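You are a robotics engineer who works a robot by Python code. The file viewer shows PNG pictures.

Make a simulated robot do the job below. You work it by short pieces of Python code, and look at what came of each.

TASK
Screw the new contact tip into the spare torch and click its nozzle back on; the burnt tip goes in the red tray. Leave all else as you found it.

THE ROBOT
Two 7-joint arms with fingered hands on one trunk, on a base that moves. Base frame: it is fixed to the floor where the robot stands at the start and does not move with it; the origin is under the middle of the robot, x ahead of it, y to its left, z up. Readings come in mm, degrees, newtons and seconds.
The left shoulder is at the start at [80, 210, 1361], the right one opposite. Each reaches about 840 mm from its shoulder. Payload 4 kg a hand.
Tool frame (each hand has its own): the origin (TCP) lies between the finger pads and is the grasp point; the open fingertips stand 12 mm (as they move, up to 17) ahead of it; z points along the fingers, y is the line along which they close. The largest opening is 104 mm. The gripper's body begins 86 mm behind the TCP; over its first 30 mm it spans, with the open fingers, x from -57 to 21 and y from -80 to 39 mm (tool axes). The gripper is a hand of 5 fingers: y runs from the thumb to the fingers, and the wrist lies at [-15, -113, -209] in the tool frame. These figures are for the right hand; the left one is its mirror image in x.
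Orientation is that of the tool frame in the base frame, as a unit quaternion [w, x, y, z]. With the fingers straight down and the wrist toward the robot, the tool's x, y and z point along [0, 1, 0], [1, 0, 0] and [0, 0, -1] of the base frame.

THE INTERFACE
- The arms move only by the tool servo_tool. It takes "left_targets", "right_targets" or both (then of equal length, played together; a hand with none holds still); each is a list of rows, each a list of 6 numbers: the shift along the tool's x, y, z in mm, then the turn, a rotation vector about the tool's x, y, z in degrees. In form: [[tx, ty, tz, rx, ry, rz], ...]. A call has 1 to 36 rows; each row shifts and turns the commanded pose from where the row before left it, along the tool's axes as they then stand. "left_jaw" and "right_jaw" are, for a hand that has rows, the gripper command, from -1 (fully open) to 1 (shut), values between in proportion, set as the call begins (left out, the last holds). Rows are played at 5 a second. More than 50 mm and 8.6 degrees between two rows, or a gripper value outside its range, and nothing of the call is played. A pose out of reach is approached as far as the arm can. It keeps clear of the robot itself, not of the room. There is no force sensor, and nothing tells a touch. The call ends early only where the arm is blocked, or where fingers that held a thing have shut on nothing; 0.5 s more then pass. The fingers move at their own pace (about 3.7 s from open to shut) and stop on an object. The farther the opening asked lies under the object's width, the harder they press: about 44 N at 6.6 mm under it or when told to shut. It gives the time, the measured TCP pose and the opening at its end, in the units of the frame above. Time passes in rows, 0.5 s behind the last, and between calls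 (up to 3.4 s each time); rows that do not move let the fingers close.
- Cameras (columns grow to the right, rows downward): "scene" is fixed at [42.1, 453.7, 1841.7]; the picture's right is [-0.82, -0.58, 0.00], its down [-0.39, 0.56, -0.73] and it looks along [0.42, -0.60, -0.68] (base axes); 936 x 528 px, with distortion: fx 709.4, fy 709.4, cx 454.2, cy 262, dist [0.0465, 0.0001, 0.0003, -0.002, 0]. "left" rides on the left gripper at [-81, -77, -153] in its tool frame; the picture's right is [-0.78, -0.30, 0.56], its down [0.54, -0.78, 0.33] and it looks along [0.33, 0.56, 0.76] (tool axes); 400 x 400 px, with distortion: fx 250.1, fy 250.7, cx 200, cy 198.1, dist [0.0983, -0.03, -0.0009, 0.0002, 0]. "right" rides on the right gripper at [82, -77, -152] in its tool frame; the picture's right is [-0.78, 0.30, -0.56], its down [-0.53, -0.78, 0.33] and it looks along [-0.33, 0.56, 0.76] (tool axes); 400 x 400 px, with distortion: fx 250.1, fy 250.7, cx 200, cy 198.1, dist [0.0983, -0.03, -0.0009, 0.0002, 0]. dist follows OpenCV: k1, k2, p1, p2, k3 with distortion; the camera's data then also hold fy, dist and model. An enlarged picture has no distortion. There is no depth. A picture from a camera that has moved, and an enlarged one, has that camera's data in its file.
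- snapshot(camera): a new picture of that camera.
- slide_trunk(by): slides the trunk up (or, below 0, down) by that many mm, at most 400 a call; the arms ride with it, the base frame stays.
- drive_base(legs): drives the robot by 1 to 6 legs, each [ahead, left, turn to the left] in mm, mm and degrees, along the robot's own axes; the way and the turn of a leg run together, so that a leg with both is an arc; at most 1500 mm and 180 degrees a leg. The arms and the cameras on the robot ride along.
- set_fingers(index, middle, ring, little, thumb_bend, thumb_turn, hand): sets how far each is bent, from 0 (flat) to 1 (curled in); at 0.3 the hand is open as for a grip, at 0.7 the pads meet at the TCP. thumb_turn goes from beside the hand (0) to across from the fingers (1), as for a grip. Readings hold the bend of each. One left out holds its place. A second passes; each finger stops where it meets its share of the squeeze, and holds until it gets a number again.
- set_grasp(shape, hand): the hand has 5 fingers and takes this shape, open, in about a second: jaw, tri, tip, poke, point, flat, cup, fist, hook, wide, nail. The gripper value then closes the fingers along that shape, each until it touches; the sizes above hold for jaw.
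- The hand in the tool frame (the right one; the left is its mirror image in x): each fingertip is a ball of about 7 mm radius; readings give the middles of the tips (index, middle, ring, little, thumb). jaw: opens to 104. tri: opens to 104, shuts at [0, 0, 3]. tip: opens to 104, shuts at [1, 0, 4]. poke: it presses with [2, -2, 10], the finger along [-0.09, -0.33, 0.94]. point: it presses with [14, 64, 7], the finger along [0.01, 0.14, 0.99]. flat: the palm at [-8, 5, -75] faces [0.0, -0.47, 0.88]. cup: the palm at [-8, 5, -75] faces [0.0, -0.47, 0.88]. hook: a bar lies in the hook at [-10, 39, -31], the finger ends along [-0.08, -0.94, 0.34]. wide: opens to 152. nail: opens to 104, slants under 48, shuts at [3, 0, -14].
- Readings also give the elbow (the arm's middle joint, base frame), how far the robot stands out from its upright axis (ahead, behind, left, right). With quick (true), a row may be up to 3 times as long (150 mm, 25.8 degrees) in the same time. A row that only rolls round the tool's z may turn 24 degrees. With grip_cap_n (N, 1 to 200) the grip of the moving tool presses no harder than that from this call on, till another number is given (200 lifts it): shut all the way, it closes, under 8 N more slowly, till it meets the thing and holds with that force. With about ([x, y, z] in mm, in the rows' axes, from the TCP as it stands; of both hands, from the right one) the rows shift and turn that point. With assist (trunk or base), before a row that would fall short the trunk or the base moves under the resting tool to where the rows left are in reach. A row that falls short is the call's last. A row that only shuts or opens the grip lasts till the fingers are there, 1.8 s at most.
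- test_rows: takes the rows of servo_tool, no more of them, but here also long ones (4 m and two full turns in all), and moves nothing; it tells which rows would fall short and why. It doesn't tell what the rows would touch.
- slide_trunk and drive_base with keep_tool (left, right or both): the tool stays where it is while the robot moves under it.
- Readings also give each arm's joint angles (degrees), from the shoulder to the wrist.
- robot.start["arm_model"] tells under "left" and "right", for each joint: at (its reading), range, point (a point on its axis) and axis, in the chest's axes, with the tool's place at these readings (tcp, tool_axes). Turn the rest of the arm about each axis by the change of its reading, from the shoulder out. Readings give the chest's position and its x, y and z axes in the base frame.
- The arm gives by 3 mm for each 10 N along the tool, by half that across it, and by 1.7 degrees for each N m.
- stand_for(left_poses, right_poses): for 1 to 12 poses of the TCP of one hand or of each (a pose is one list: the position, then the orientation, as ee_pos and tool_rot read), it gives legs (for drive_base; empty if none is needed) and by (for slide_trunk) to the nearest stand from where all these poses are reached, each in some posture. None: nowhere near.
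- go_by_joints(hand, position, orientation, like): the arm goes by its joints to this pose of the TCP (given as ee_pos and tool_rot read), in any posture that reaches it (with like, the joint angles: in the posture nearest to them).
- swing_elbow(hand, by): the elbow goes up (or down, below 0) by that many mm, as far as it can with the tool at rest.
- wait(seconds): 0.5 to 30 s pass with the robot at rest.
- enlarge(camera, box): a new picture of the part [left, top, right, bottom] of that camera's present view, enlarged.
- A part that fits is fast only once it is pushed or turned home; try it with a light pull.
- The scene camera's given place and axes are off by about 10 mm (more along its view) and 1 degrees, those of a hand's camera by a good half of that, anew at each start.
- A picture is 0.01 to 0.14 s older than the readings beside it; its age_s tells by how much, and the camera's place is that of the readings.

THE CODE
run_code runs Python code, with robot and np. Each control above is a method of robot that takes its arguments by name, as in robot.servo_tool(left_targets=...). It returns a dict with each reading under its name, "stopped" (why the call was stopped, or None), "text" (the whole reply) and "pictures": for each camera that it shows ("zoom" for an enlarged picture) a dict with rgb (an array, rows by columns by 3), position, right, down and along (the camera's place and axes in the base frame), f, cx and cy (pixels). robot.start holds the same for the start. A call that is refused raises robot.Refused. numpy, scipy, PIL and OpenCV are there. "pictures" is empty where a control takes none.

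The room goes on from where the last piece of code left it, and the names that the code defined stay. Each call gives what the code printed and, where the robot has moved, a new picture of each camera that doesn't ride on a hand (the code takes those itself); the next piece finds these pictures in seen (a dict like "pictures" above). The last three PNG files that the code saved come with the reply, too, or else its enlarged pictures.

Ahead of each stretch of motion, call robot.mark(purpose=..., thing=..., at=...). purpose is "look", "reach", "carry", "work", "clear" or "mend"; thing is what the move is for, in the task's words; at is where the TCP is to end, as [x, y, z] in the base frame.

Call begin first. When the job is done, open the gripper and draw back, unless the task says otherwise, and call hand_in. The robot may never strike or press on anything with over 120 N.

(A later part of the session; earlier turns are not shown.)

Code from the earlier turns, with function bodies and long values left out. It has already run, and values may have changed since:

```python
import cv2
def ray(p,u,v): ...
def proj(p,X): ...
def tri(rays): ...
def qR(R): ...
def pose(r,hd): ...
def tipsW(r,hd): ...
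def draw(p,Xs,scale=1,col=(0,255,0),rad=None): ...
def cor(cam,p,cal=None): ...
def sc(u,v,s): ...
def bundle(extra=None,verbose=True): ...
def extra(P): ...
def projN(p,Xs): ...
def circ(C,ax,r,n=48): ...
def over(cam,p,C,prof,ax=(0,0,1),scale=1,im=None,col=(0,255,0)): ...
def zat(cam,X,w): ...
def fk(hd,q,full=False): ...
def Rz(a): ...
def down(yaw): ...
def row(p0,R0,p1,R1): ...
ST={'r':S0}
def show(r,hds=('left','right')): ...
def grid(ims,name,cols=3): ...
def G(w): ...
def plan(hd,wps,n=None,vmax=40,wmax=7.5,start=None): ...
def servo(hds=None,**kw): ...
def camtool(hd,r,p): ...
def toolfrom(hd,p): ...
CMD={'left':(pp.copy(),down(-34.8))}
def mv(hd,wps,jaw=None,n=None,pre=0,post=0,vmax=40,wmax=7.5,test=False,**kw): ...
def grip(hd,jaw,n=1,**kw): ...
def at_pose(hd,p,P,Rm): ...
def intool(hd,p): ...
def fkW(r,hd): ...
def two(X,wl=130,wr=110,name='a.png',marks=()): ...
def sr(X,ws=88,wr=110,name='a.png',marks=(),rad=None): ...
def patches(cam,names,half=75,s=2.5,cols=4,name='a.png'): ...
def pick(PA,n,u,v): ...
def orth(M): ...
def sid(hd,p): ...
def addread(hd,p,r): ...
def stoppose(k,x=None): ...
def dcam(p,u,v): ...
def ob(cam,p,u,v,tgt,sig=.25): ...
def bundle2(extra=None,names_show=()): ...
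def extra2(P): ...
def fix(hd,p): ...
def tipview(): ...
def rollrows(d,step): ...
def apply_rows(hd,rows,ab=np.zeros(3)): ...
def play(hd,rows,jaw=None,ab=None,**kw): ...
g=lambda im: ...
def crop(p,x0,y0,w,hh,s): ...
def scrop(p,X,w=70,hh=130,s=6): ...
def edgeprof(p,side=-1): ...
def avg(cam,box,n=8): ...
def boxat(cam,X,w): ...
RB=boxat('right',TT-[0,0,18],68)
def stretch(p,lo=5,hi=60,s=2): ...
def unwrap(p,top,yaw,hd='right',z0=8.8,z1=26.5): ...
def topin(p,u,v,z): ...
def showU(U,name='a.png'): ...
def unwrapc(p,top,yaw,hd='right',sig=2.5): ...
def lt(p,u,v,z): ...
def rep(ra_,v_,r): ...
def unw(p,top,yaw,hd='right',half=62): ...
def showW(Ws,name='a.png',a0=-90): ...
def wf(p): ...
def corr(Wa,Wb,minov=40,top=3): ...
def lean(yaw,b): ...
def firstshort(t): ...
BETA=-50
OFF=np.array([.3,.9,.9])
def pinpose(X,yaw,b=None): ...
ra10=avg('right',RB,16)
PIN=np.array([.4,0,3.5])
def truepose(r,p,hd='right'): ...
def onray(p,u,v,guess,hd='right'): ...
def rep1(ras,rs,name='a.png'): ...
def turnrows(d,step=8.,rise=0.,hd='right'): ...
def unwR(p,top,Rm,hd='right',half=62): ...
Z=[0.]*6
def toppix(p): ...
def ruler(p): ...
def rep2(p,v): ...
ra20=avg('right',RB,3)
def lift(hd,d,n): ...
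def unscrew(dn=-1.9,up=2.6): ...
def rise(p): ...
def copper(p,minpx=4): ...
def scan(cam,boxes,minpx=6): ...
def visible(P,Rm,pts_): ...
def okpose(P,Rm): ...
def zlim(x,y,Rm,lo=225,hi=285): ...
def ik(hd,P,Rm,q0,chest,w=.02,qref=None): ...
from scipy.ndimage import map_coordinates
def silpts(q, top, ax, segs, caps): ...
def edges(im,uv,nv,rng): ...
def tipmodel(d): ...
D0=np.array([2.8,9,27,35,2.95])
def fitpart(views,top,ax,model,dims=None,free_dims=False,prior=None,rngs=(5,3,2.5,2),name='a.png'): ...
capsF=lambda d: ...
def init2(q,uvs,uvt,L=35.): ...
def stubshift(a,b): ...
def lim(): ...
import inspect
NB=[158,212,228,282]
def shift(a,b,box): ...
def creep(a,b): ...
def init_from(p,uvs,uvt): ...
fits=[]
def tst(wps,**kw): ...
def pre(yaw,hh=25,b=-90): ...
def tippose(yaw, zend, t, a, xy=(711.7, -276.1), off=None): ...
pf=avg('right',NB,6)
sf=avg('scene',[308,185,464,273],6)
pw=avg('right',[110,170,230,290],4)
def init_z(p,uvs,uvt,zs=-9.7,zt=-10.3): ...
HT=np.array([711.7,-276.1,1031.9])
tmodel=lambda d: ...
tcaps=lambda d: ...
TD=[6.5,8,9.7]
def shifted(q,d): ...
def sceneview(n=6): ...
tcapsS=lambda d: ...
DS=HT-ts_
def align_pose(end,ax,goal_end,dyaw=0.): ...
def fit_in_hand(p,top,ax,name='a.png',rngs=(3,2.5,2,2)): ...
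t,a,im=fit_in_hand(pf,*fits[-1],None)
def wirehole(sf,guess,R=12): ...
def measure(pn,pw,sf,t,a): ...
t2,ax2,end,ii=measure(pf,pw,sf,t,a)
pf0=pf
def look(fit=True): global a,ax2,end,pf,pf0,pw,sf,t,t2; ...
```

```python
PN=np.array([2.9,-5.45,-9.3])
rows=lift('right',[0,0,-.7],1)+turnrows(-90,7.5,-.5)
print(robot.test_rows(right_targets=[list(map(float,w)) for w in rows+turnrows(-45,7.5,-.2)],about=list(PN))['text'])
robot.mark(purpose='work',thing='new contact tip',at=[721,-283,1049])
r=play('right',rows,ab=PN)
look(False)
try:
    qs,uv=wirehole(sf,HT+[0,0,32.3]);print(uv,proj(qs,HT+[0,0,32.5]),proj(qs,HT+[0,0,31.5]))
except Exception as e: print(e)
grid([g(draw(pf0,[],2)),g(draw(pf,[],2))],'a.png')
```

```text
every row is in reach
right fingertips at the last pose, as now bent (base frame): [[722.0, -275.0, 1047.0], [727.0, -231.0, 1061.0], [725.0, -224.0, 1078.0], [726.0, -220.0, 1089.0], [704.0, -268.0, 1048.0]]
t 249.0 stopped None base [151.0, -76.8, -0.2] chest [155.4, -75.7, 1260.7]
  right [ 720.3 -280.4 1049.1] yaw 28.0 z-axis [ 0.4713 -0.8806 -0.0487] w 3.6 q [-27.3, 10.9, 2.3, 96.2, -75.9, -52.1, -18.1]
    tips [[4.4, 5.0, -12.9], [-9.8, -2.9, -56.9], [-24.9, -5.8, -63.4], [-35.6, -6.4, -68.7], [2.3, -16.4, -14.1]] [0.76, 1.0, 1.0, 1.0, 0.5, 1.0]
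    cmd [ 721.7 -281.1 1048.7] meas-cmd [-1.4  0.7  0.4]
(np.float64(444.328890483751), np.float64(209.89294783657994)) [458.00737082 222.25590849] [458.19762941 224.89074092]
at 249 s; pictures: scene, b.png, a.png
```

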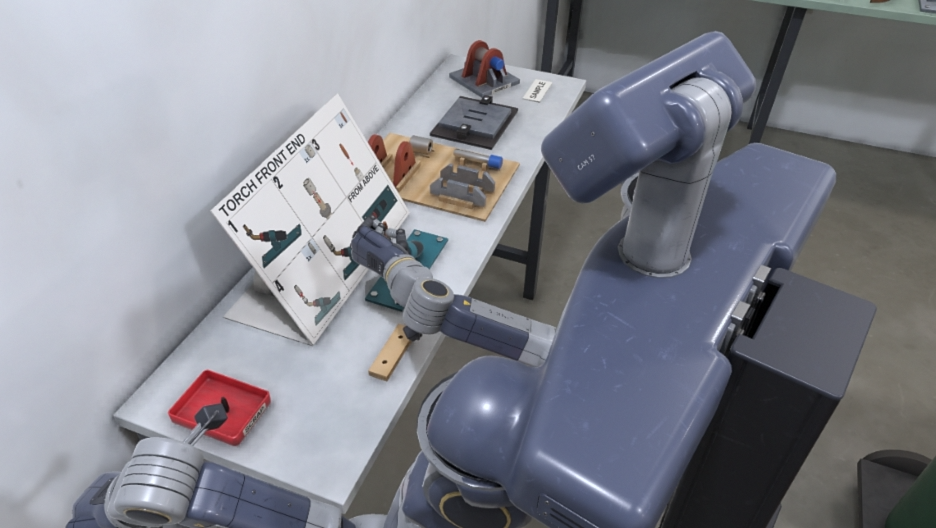

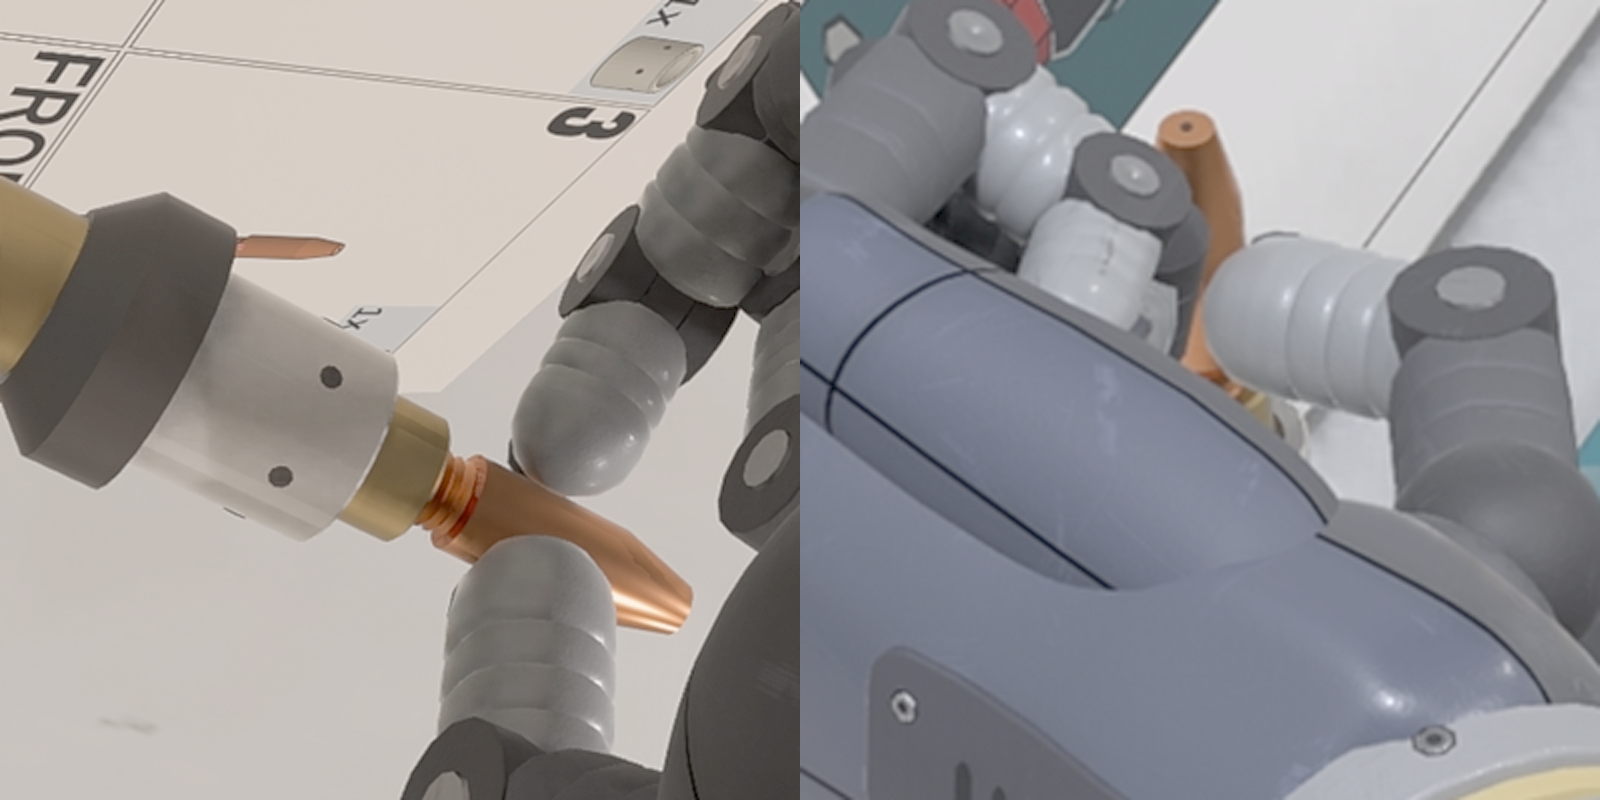

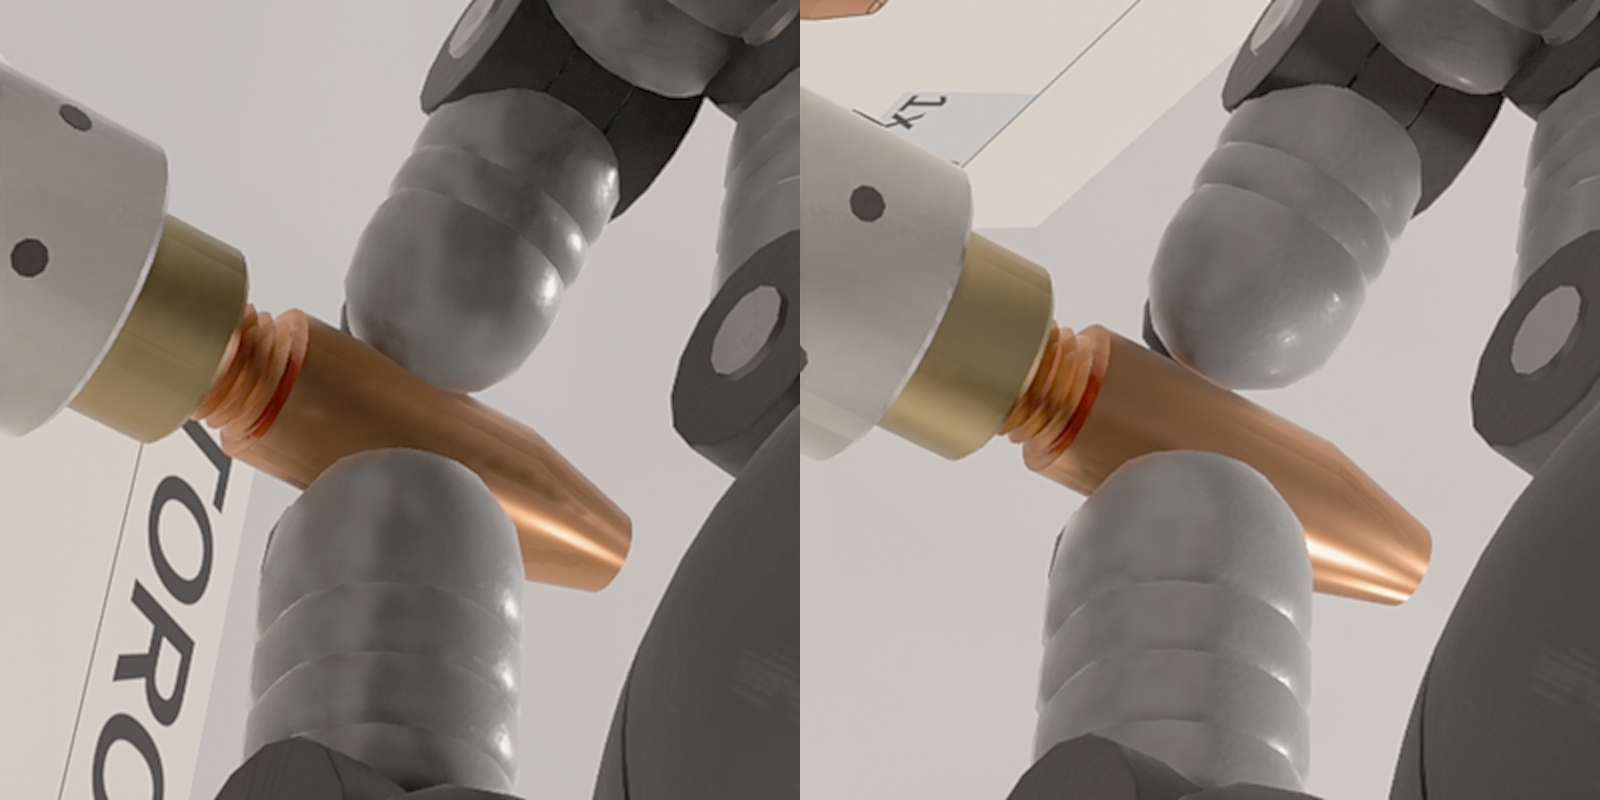

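```python
r=play('right',turnrows(-50,8.3,0.),ab=PN)
look(False)
grid([g(draw(pf0,[],2)),g(draw(pf,[],2))],'a.png')
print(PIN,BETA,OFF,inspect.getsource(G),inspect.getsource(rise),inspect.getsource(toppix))
```

```text
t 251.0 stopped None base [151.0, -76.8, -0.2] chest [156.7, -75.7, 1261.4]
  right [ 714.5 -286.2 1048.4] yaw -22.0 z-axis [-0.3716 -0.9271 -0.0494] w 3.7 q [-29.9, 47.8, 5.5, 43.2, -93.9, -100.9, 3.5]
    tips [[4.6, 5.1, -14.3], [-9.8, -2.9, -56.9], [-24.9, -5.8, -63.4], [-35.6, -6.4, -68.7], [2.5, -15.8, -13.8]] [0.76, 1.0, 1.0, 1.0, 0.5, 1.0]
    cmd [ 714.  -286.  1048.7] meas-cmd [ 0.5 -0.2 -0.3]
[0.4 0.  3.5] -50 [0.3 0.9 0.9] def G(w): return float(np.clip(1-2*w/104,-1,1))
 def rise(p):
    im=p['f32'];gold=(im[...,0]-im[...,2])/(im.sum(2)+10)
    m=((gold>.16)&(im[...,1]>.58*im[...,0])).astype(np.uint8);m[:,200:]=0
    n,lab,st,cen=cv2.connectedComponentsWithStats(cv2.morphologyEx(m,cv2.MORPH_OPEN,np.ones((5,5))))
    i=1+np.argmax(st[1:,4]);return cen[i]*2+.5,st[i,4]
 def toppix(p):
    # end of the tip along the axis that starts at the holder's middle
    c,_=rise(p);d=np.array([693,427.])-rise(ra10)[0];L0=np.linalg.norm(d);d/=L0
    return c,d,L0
at 251 s; pictures: scene, b.png, a.png
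```

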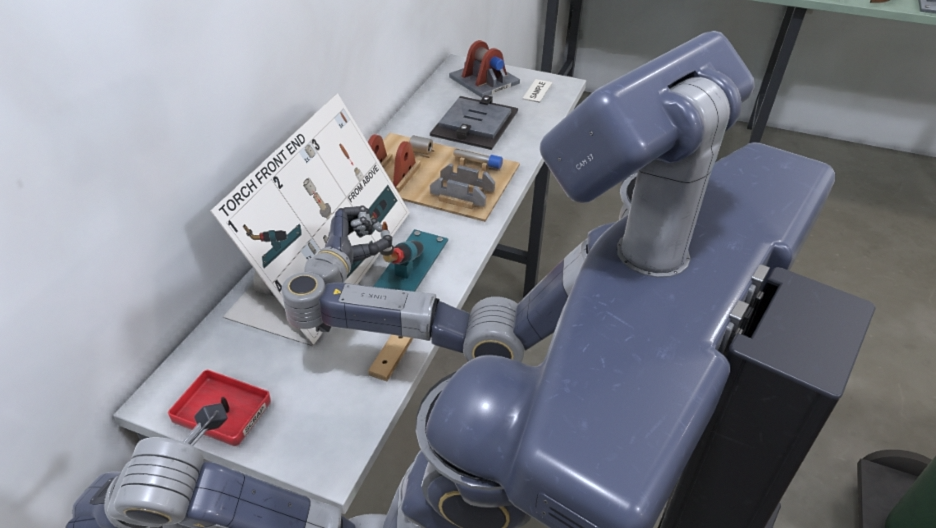

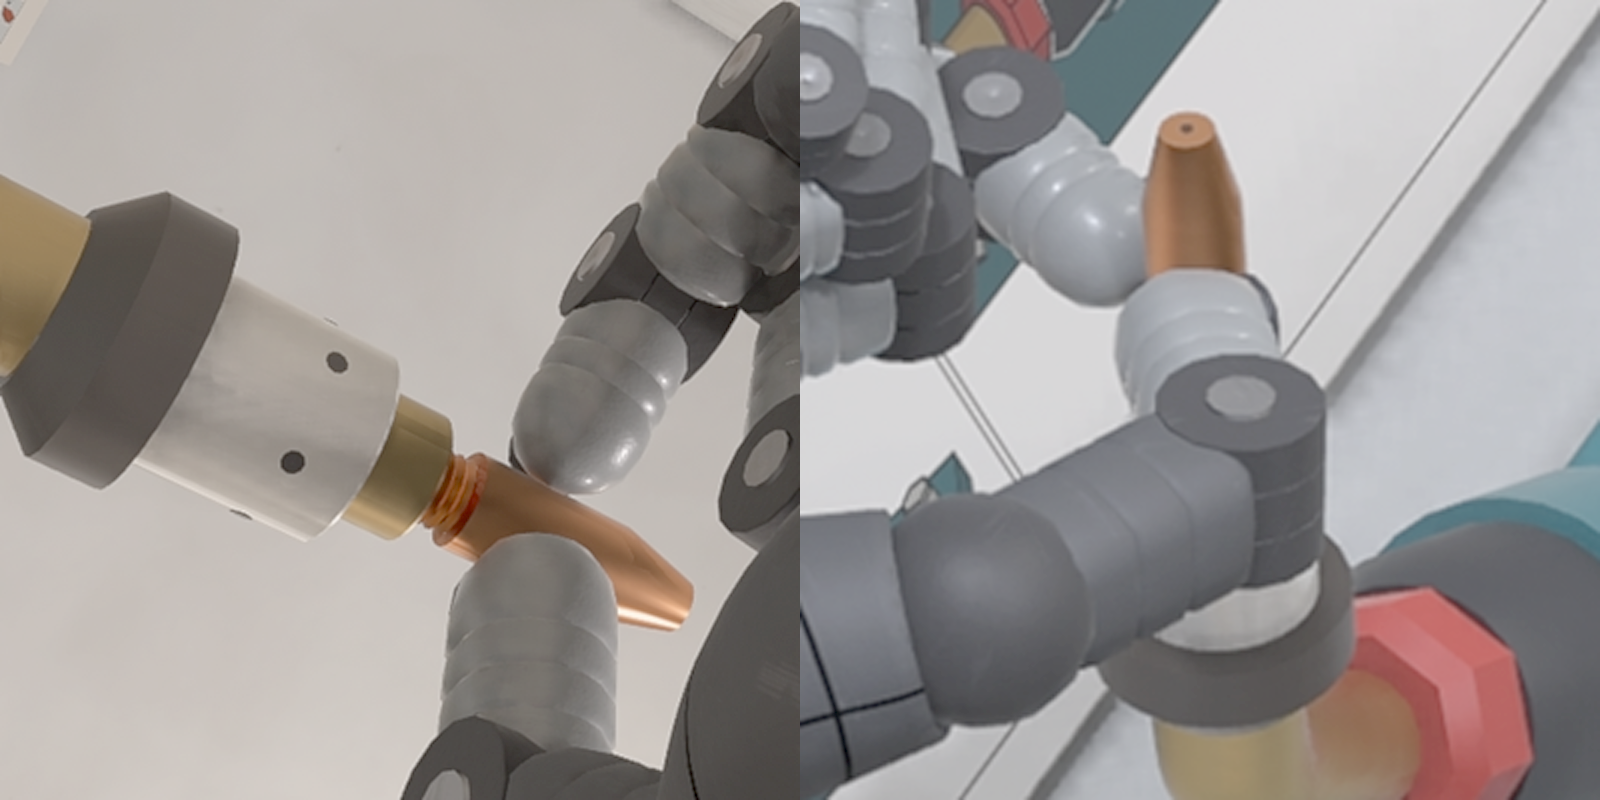

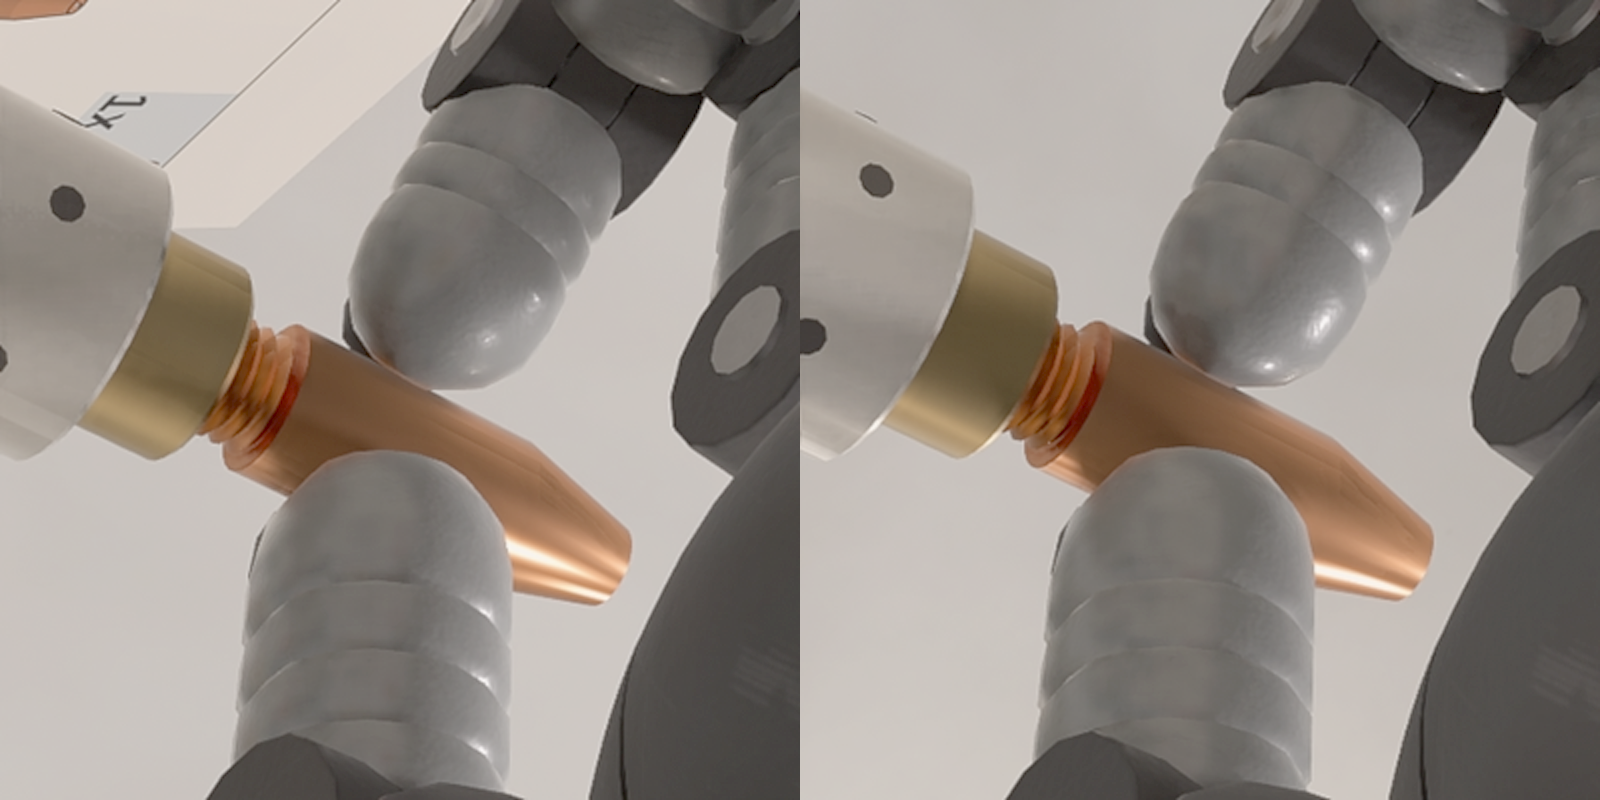

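```python
import re
def yawrange(b,dzz=0.):
    X=np.array([711.7,-276.1,1046+dzz]);res=[]
    for ys in (np.arange(-14,200,8.),np.arange(-22,-80,-4.)):
        a_=CMD['right'];rows=[]
        for k in (1,2,3,4):
            b_=pinpose(X,-22,-90+(b+90)*k/4);b_=(b_[0]-[0,0,dzz*(1-k/4)],b_[1]);rows.append(row(*a_,*b_));a_=b_
        for yy in ys:
            b_=pinpose(X,yy,b);rows.append(row(*a_,*b_));a_=b_
        tx=robot.test_rows(right_targets=rows)['text'];m=re.search(r'\(row (\d+): ([^;]*)',tx)
        res.append((ys[int(m.group(1))-5] if int(m.group(1))>4 else 'start',m.group(2)[:22]) if m else None)
    print(b,dzz,res)
for dzz in (0,-100):
    for b in (-40,-50,-60,-75,-90): yawrange(b,dzz)
```

```text
-40 0 [(np.float64(170.0), 'joint 6, 7 at its end '), None]
-50 0 [(np.float64(170.0), 'joint 6, 7 at its end '), (np.float64(-70.0), 'joint 6 at its end (1 ')]
-60 0 [(np.float64(170.0), 'joint 6, 7 at its end '), (np.float64(-58.0), 'joint 4, 6 at its end ')]
-75 0 [(np.float64(170.0), 'joint 6 at its end (1 '), (np.float64(-50.0), 'joint 4, 6 at its end ')]
-90 0 [(np.float64(162.0), 'joint 6 at its end (1 '), (np.float64(-42.0), 'joint 4, 6 at its end ')]
-40 -100 [(np.float64(170.0), 'joint 6, 7 at its end '), (np.float64(-78.0), 'joint 4 at its end (1 ')]
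-50 -100 [(np.float64(162.0), 'joint 7 at its end (1 '), (np.float64(-62.0), 'joint 4 at its end (1 ')]
-60 -100 [(np.float64(170.0), 'joint 6 at its end (1 '), (np.float64(-50.0), 'joint 4 at its end (1 ')]
-75 -100 [(np.float64(162.0), 'joint 6 at its end (1 '), (np.float64(-38.0), 'joint 4 at its end (1 ')]
-90 -100 [(np.float64(106.0), 'joint 1, 5 at its end '), (np.float64(-30.0), 'joint 4 at its end (1 ')]
at 251 s; pictures: scene
```

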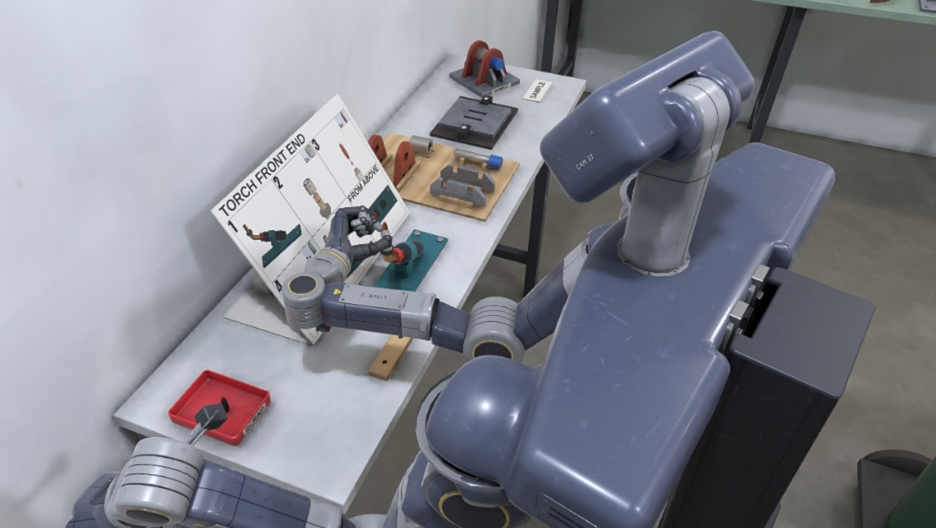

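```python
OFF0=OFF.copy();OFF=np.array([-.4,-.6,-.6])
X=np.array([711.7,-276.1,1048.0])
robot.mark(purpose='work',thing='new contact tip',at=[712,-276,1044])
r=robot.set_grasp(shape='tip',hand='right');ST['r']=r;show(r,['right'])
s1_=avg('scene',[308,185,464,273],4)
qs,uv=wirehole(s1_,HT+[0,0,32.0],6);print(uv,proj(qs,HT+[0,0,32.5]),proj(qs,HT+[0,0,31.5]))
W=[pinpose(X,45,-55),pinpose(X,90,-50),pinpose(X,153,-50)]
tst(W,wmax=9.3)
grid([g(s1_['rgb'])],'a.png')
```

```text
t 251.9 stopped None base [150.9, -76.7, -0.2] chest [155.7, -75.5, 1261.6]
  right [ 714.  -286.  1048.5] yaw -21.6 z-axis [-0.3651 -0.9296 -0.0497] w 94.8 q [-29.9, 47.7, 5.5, 43.5, -93.7, -100.7, 3.4]
    tips [[-0.8, 56.6, 3.1], [-9.2, -4.1, -47.2], [-24.4, -6.9, -56.4], [-36.7, -9.0, -63.8], [1.2, -58.0, 2.5]] [0.32, 0.93, 0.96, 0.97, 0.35, 0.98]
(np.float64(452.7381080159152), np.float64(219.82133774524354)) [458.00737082 222.25590849] [458.19762941 224.89074092]
24 max 2.2 8.2 every row is in reach
at 252 s; pictures: scene, a.png
```

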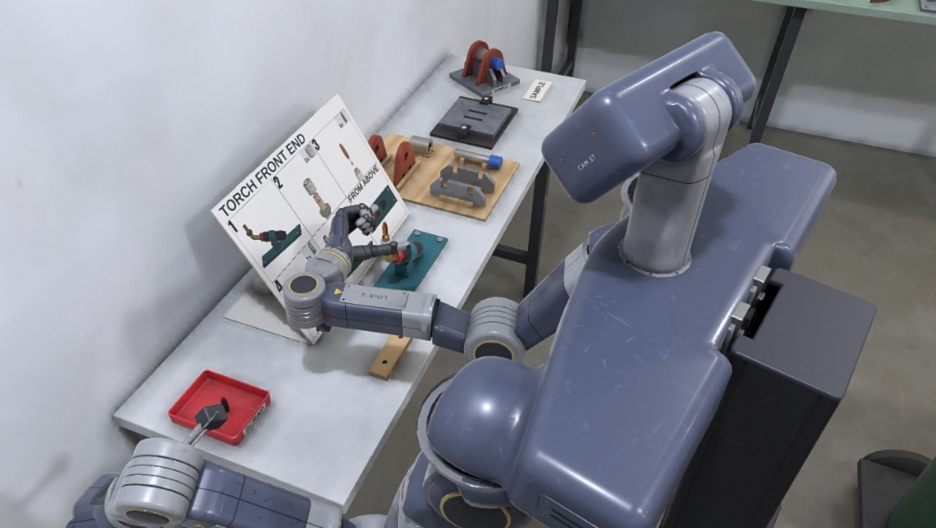

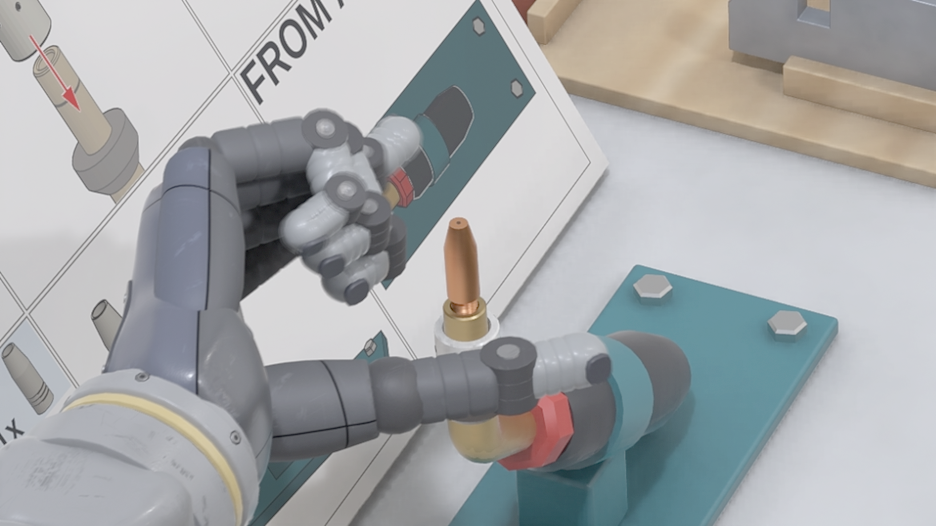

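```python
r=mv('right',W,jaw=G(22),n=17,quick=True,grip_cap_n=14)
rb1=avg('right',RB,5);vb1=avg('scene',[308,195,464,283],4)
rep2(rb1,vb1)
grid([ruler(ra10),ruler(ra20)],'b.png')
```

```text
t 258.5 stopped None base [151.0, -76.8, -0.2] chest [154.2, -75.5, 1260.9]
  right [ 709.2 -278.4 1052.7] yaw 152.8 z-axis [ 0.3522  0.6837 -0.6391] w 21.0 q [33.7, 66.1, -41.0, 44.6, 98.7, -115.4, -155.5]
    tips [[0.2, 18.0, 4.6], [-8.4, -3.9, -48.4], [-24.4, -6.9, -56.4], [-36.2, -8.1, -61.2], [0.0, -19.5, 3.4]] [0.61, 0.93, 0.95, 0.96, 0.62, 1.0]
    cmd [ 711.  -277.7 1051.2] meas-cmd [-1.8 -0.7  1.5]
(array([146.42900158, 316.01759113]), np.int32(6310))
at 259 s; pictures: scene, a.png, b.png
```

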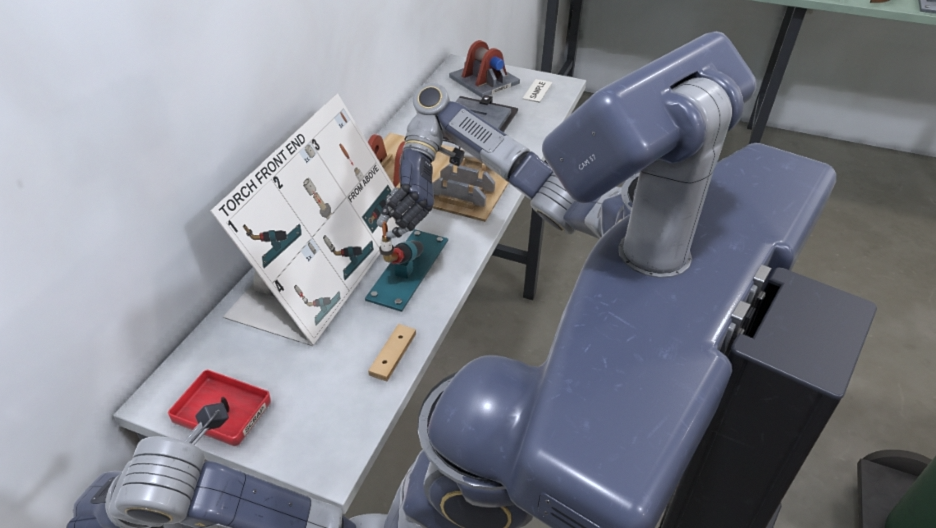

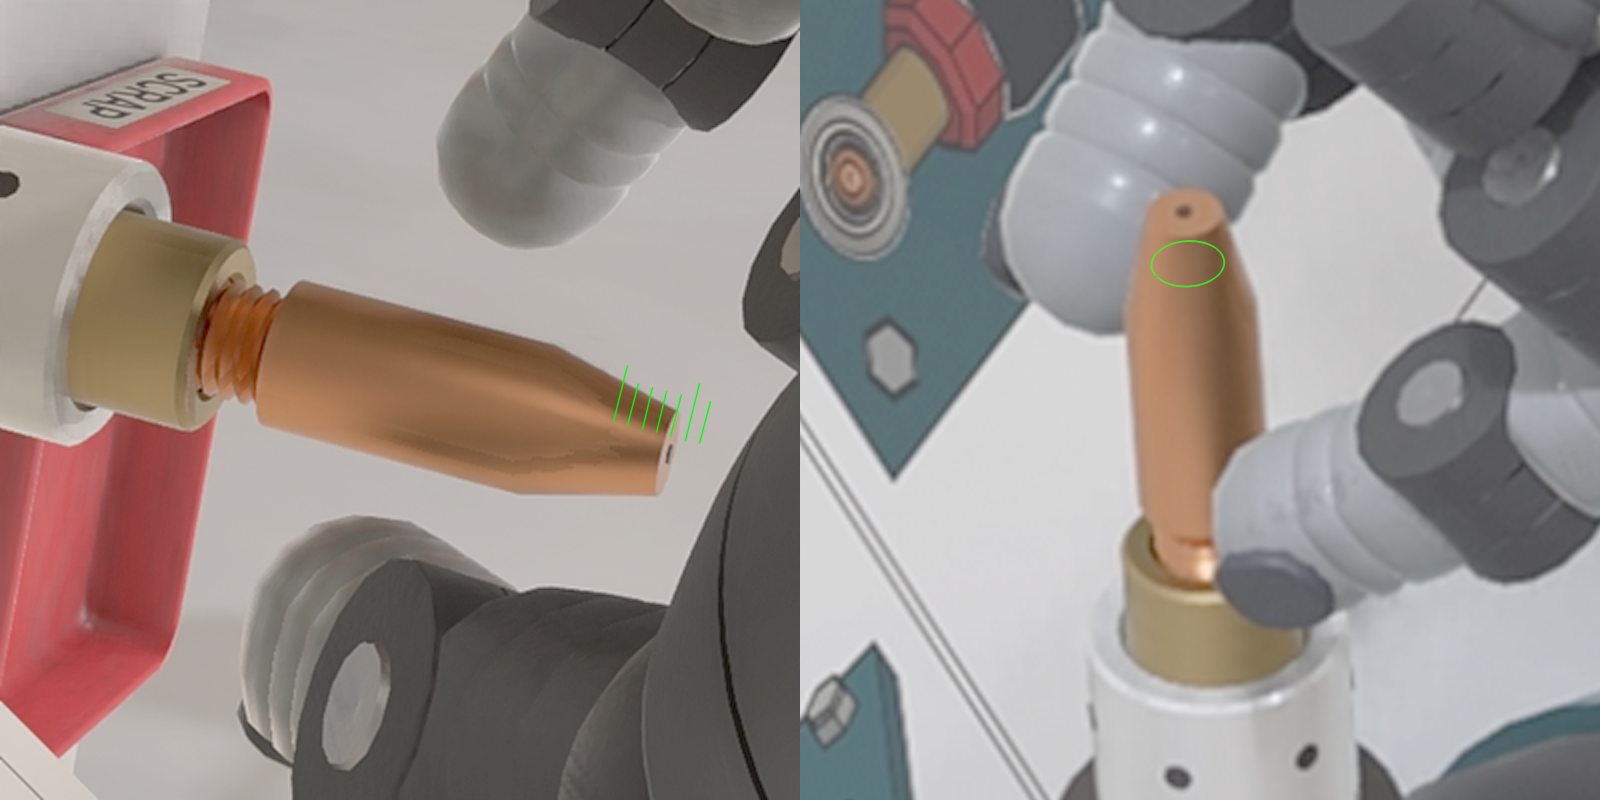

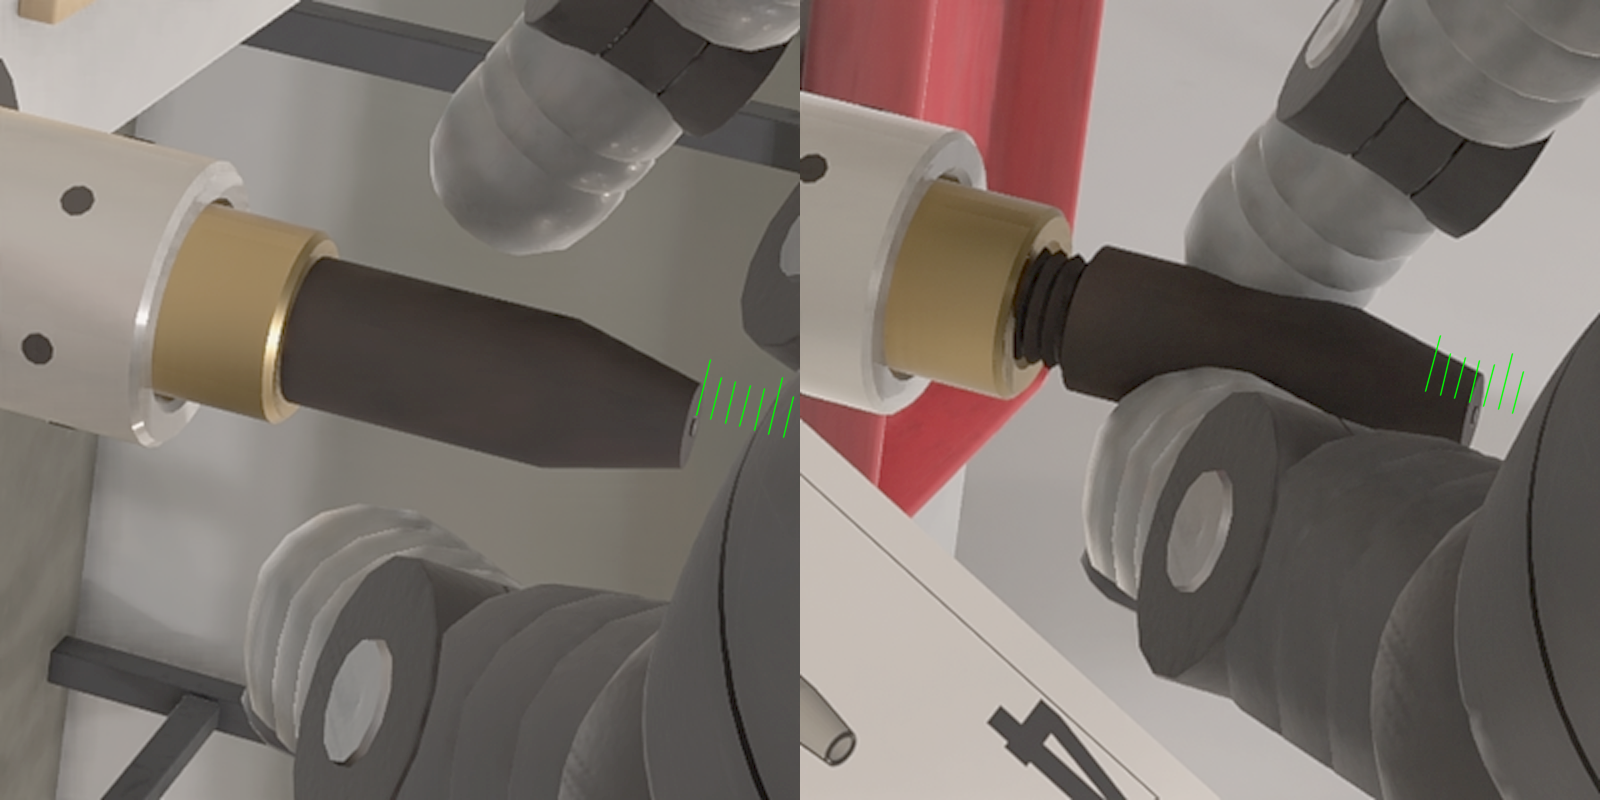

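```python
def pinchfit(p,uvtop,b=-50,name=None):
    q=intool('right',p);a0=lean(0,b).T@[0,0,-1.];t0=onray(p,*uvtop,PIN-15*a0)
    t_,a_,_,im=fitpart([(q,lambda d:[(0,d[0],-1,80)])],t0,a0,tipmodel,dims=D0,name=name,rngs=(4,3,2,2),prior=lambda t_,a_:list((a_-a0)/.005)+list((t_-t0)/1.))
    d=t_-PIN;s=-(d@a0);lat=d+s*a0;ex=np.cross([0,1.,0],a0);print('pinch below top %.1f, axis offset: along y %.2f, across %.2f'%(s,lat[1],lat@ex));return t_,im[0]
tt,i0=pinchfit(rb1,(668,455));_,i1=pinchfit(ra10,(693,427))
Pm,Rmm=truepose(ST['r'],rb1);print('readings',Pm.round(2),(Pm-CMD['right'][0]).round(2),'top in tool by readings',(Rmm.T@(np.array([711.7,-276.1,1064.1])-Pm)).round(2),'fit',tt.round(2))
o=intool('right',rb1)['position'];print('ray',((tt-o)/np.linalg.norm(tt-o)).round(2), 'fk',(fk('right',ST['r']['right_joint angles'])[0]@np.array(ST['r']['chest axes'])+ST['r']['chest position']).round(1))
qs=shifted(cor('scene',vb1),DS);tips=np.array(ST['r']['right_fingertips'])
Pfit=np.array([711.7,-276.1,1064.1])-Rmm@tt;print('TCP by fit',Pfit.round(2))
grid([i0,g(draw(qs,[Pfit+Rmm@tips[0],Pfit+Rmm@tips[4]],4,rad=7)[440:1240,1450:2250])],'a.png')
```

```text
top [-12.49  -1.02  -4.56] ax [0.766 0.002 0.643] dims [ 2.8   9.   27.   35.    2.95] sd [0.13 0.1  0.2  0.13 0.25]
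pinch below top 15.1, axis offset: along y -1.02, across -2.11
top [-12.18   0.5   -6.66] ax [ 0.765 -0.005  0.644] dims [ 2.8   9.   27.   35.    2.95] sd [0.13 0.1  0.2  0.13 0.25]
pinch below top 16.2, axis offset: along y 0.50, across -0.30
readings [ 708.77 -278.82 1051.89] [-2.23 -1.16  0.74] top in tool by readings [-11.78  -1.39  -4.93] fit [-12.49  -1.02  -4.56]
ray [-0.47  0.38  0.8 ] fk [ 706.1 -276.4 1053.6]
TCP by fit [ 708.76 -279.65 1051.59]
at 259 s; pictures: a.png
```

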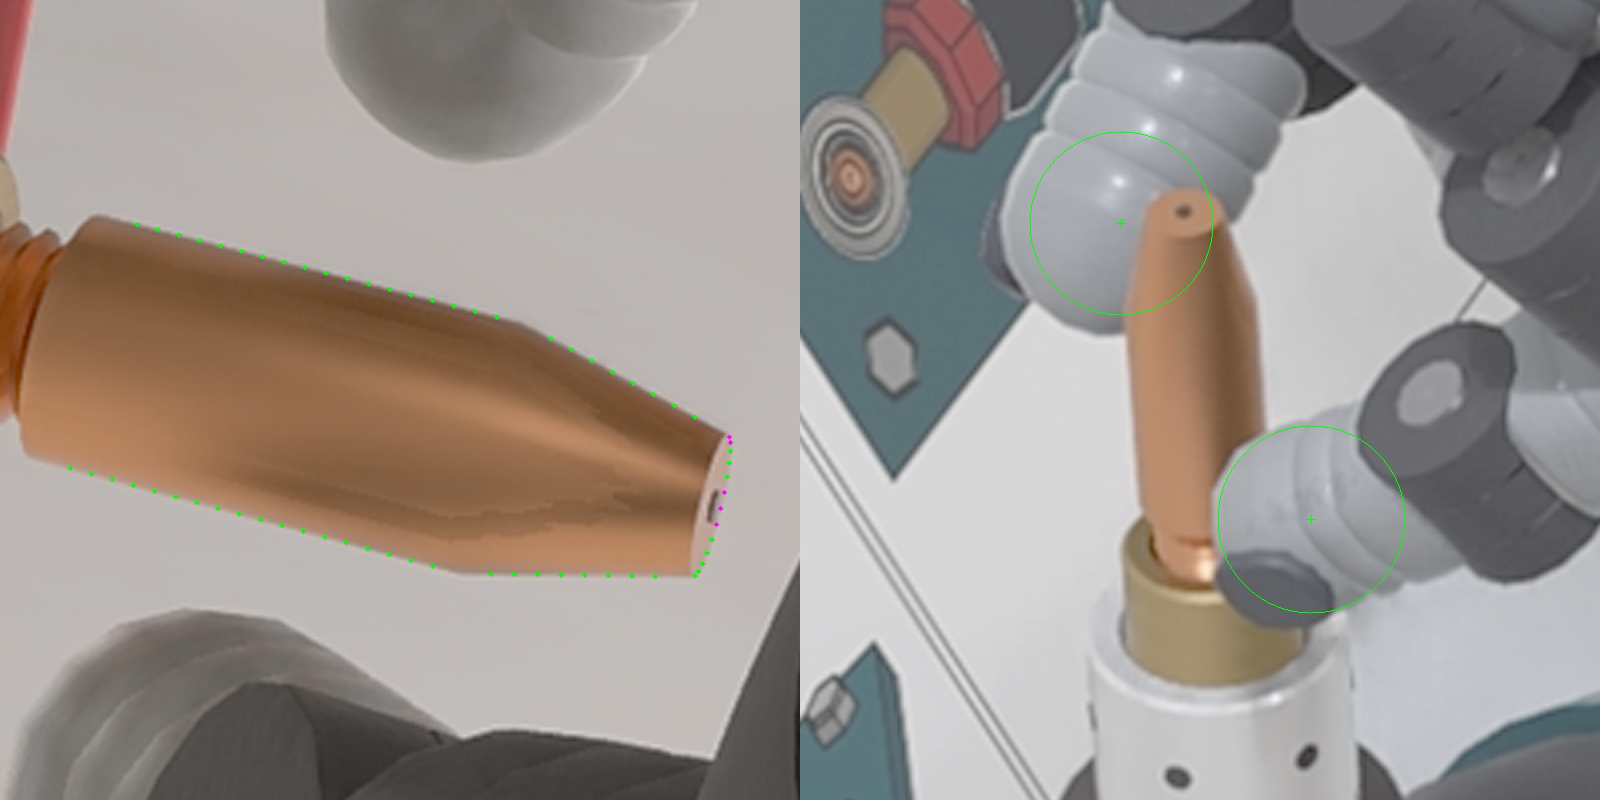

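```python
def offy(yaw): return np.array([np.interp(yaw,[-22,28,118,150],v) for v in ([.2,-.1,-1.3,-1.4],[-.7,-.3,-1.0,-1.1],[-.4,-.4,-.4,0.])])
def pp(z,yaw,b=-50):
    Rm=lean(yaw,b);return (np.array([711.7,-276.1,z])-offy(yaw)-Rm@PIN,Rm)
def arc(y0,y1,z0,z1,step):
    n=int(np.ceil(abs(y1-y0)/step))+1;w=np.ones(n);w[0]=.5;w[-1]=.5;u=np.cumsum(w)/w.sum()
    return [pp(z0+(z1-z0)*x,y0+(y1-y0)*x) for x in u]
def playposes(hd,poses,jaw=None,**kw):
    rows=[];a_=CMD[hd]
    for b_ in poses:
        rows.append(Z if b_ is None else row(*a_,*b_));a_=a_ if b_ is None else b_
    return play(hd,rows,jaw=jaw,**kw)
ZP=1048.0;TURN=140
r=playposes('right',[pp(ZP,150),None,None]+arc(150,-40,ZP,ZP-.66,8.3),jaw=1)
ZP-=.66;TURN+=190
rb2=avg('right',RB,5);vb2=avg('scene',[308,195,464,283],4)
rep2(rb2,vb2)
```

```text
t 264.4 stopped None base [151.0, -76.8, -0.2] chest [153.9, -76.0, 1261.6]
  right [ 711.2 -276.6 1050.4] yaw -40.2 z-axis [-0.491  -0.588  -0.6428] w 6.3 q [-20.1, 58.7, -5.4, 49.0, -58.9, -115.4, 21.4]
    tips [[3.0, 8.7, 4.1], [-8.2, -2.4, -59.2], [-24.6, -5.3, -65.0], [-36.7, -5.5, -70.4], [0.2, -9.4, 2.4]] [0.68, 1.0, 1.0, 1.0, 0.68, 1.0]
    cmd [ 713.1 -273.5 1050.3] meas-cmd [-1.9 -3.1  0.1]
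(array([165.62299625, 280.25161049]), np.int32(6675))
at 264 s; pictures: scene, a.png
```

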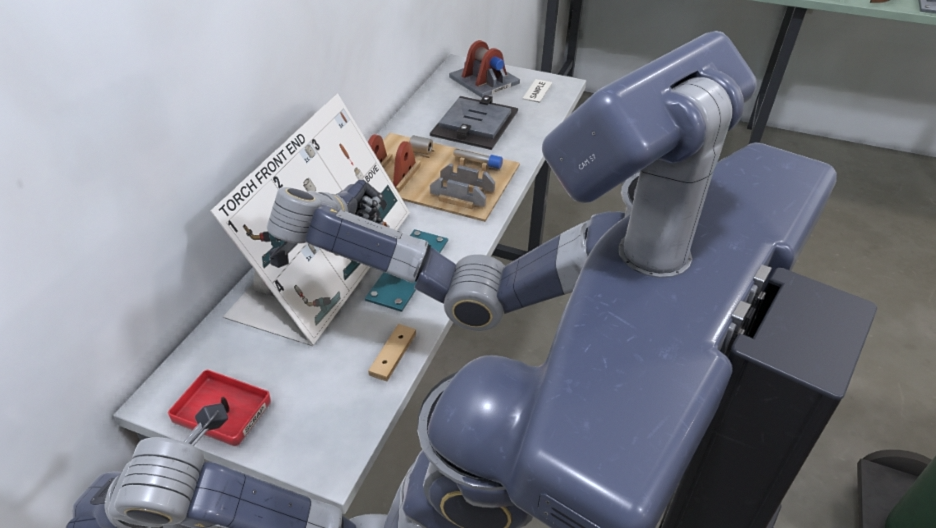

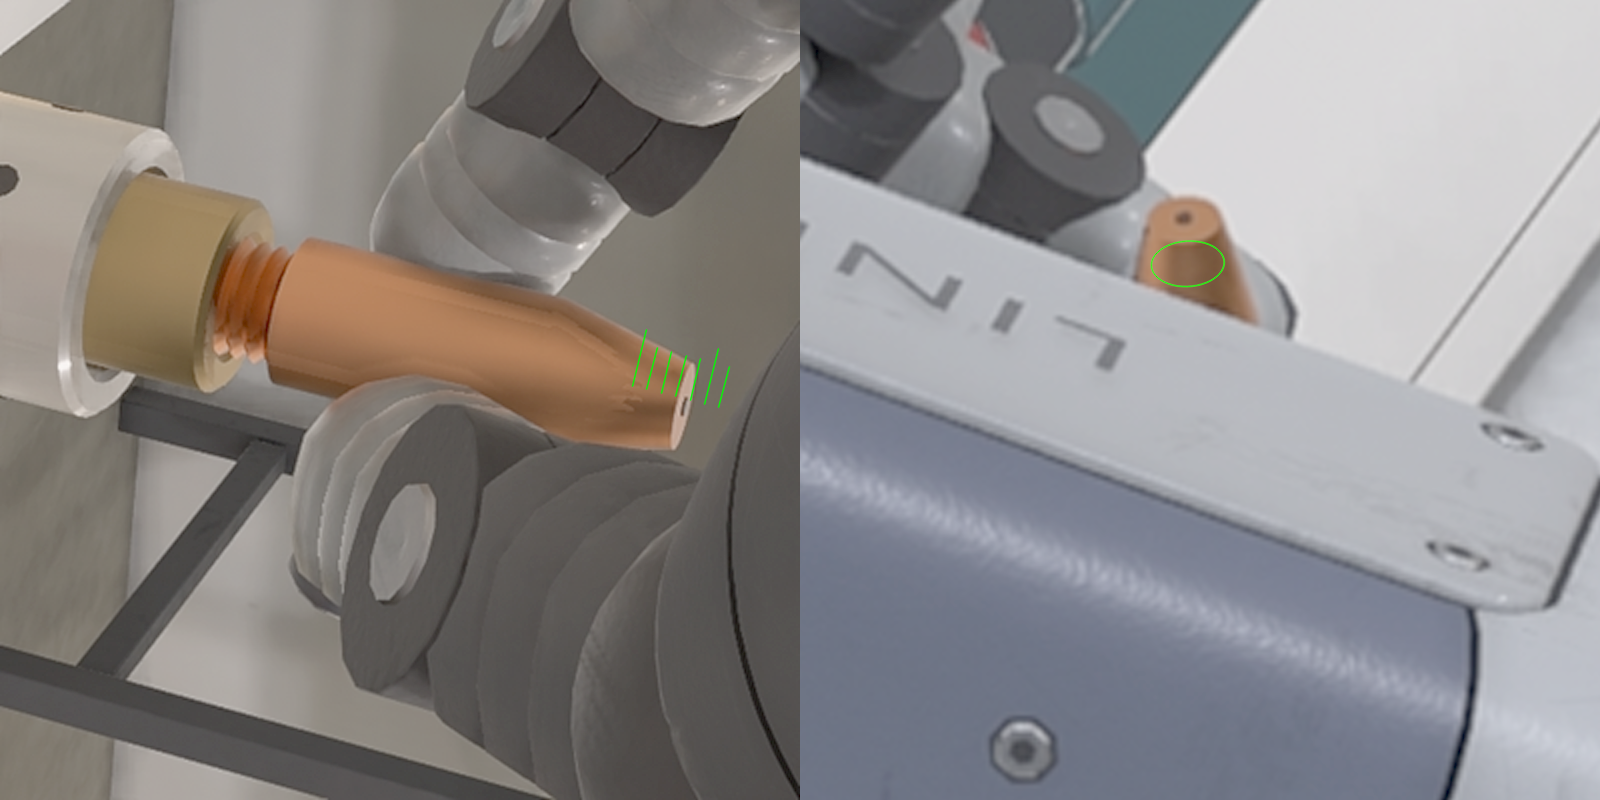

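```python
tt,i0=pinchfit(rb2,(684,406))
Pm,Rmm=truepose(ST['r'],rb2);Pfit=np.array([711.7,-276.1,1063.5])-Rmm@tt
print('readings',(Pm-CMD['right'][0]).round(2),'by fit',(Pfit-CMD['right'][0]).round(2),'cam pose only',(toolfrom('right',rb2)[0]-CMD['right'][0]).round(2))
def topz(v):
    qs=cor('scene',v);zs=np.arange(1058,1065.5,.05);uv=projN(qs,np.array([[711.7,-276.1,z] for z in zs]))
    im=v['f32'][...,0];dog=cv2.GaussianBlur(im,(0,0),2.4)-cv2.GaussianBlur(im,(0,0),1.1)
    s=np.max([map_coordinates(dog,[uv[:,1],uv[:,0]+dx],order=3) for dx in(-.6,-.3,0,.3,.6)],0);return round(zs[s.argmax()],2),round(float(s.max()),1)
print(topz(vb1),topz(vb2),topz(s1_))
grid([i0],'a.png')
```

```text
top [-11.08   1.29  -7.1 ] ax [ 0.764 -0.01   0.645] dims [ 2.8   9.   27.   35.    2.95] sd [0.22 0.18 0.36 0.14 0.25]
pinch below top 15.6, axis offset: along y 1.29, across 0.74
readings [-2.14 -3.3   0.79] by fit [-1.17 -0.49  0.15] cam pose only [-2.43 -3.55  1.48]
(np.float64(1064.3), 33.3) (np.float64(1063.7), 32.7) (np.float64(1064.3), 32.4)
at 264 s; pictures: a.png
```

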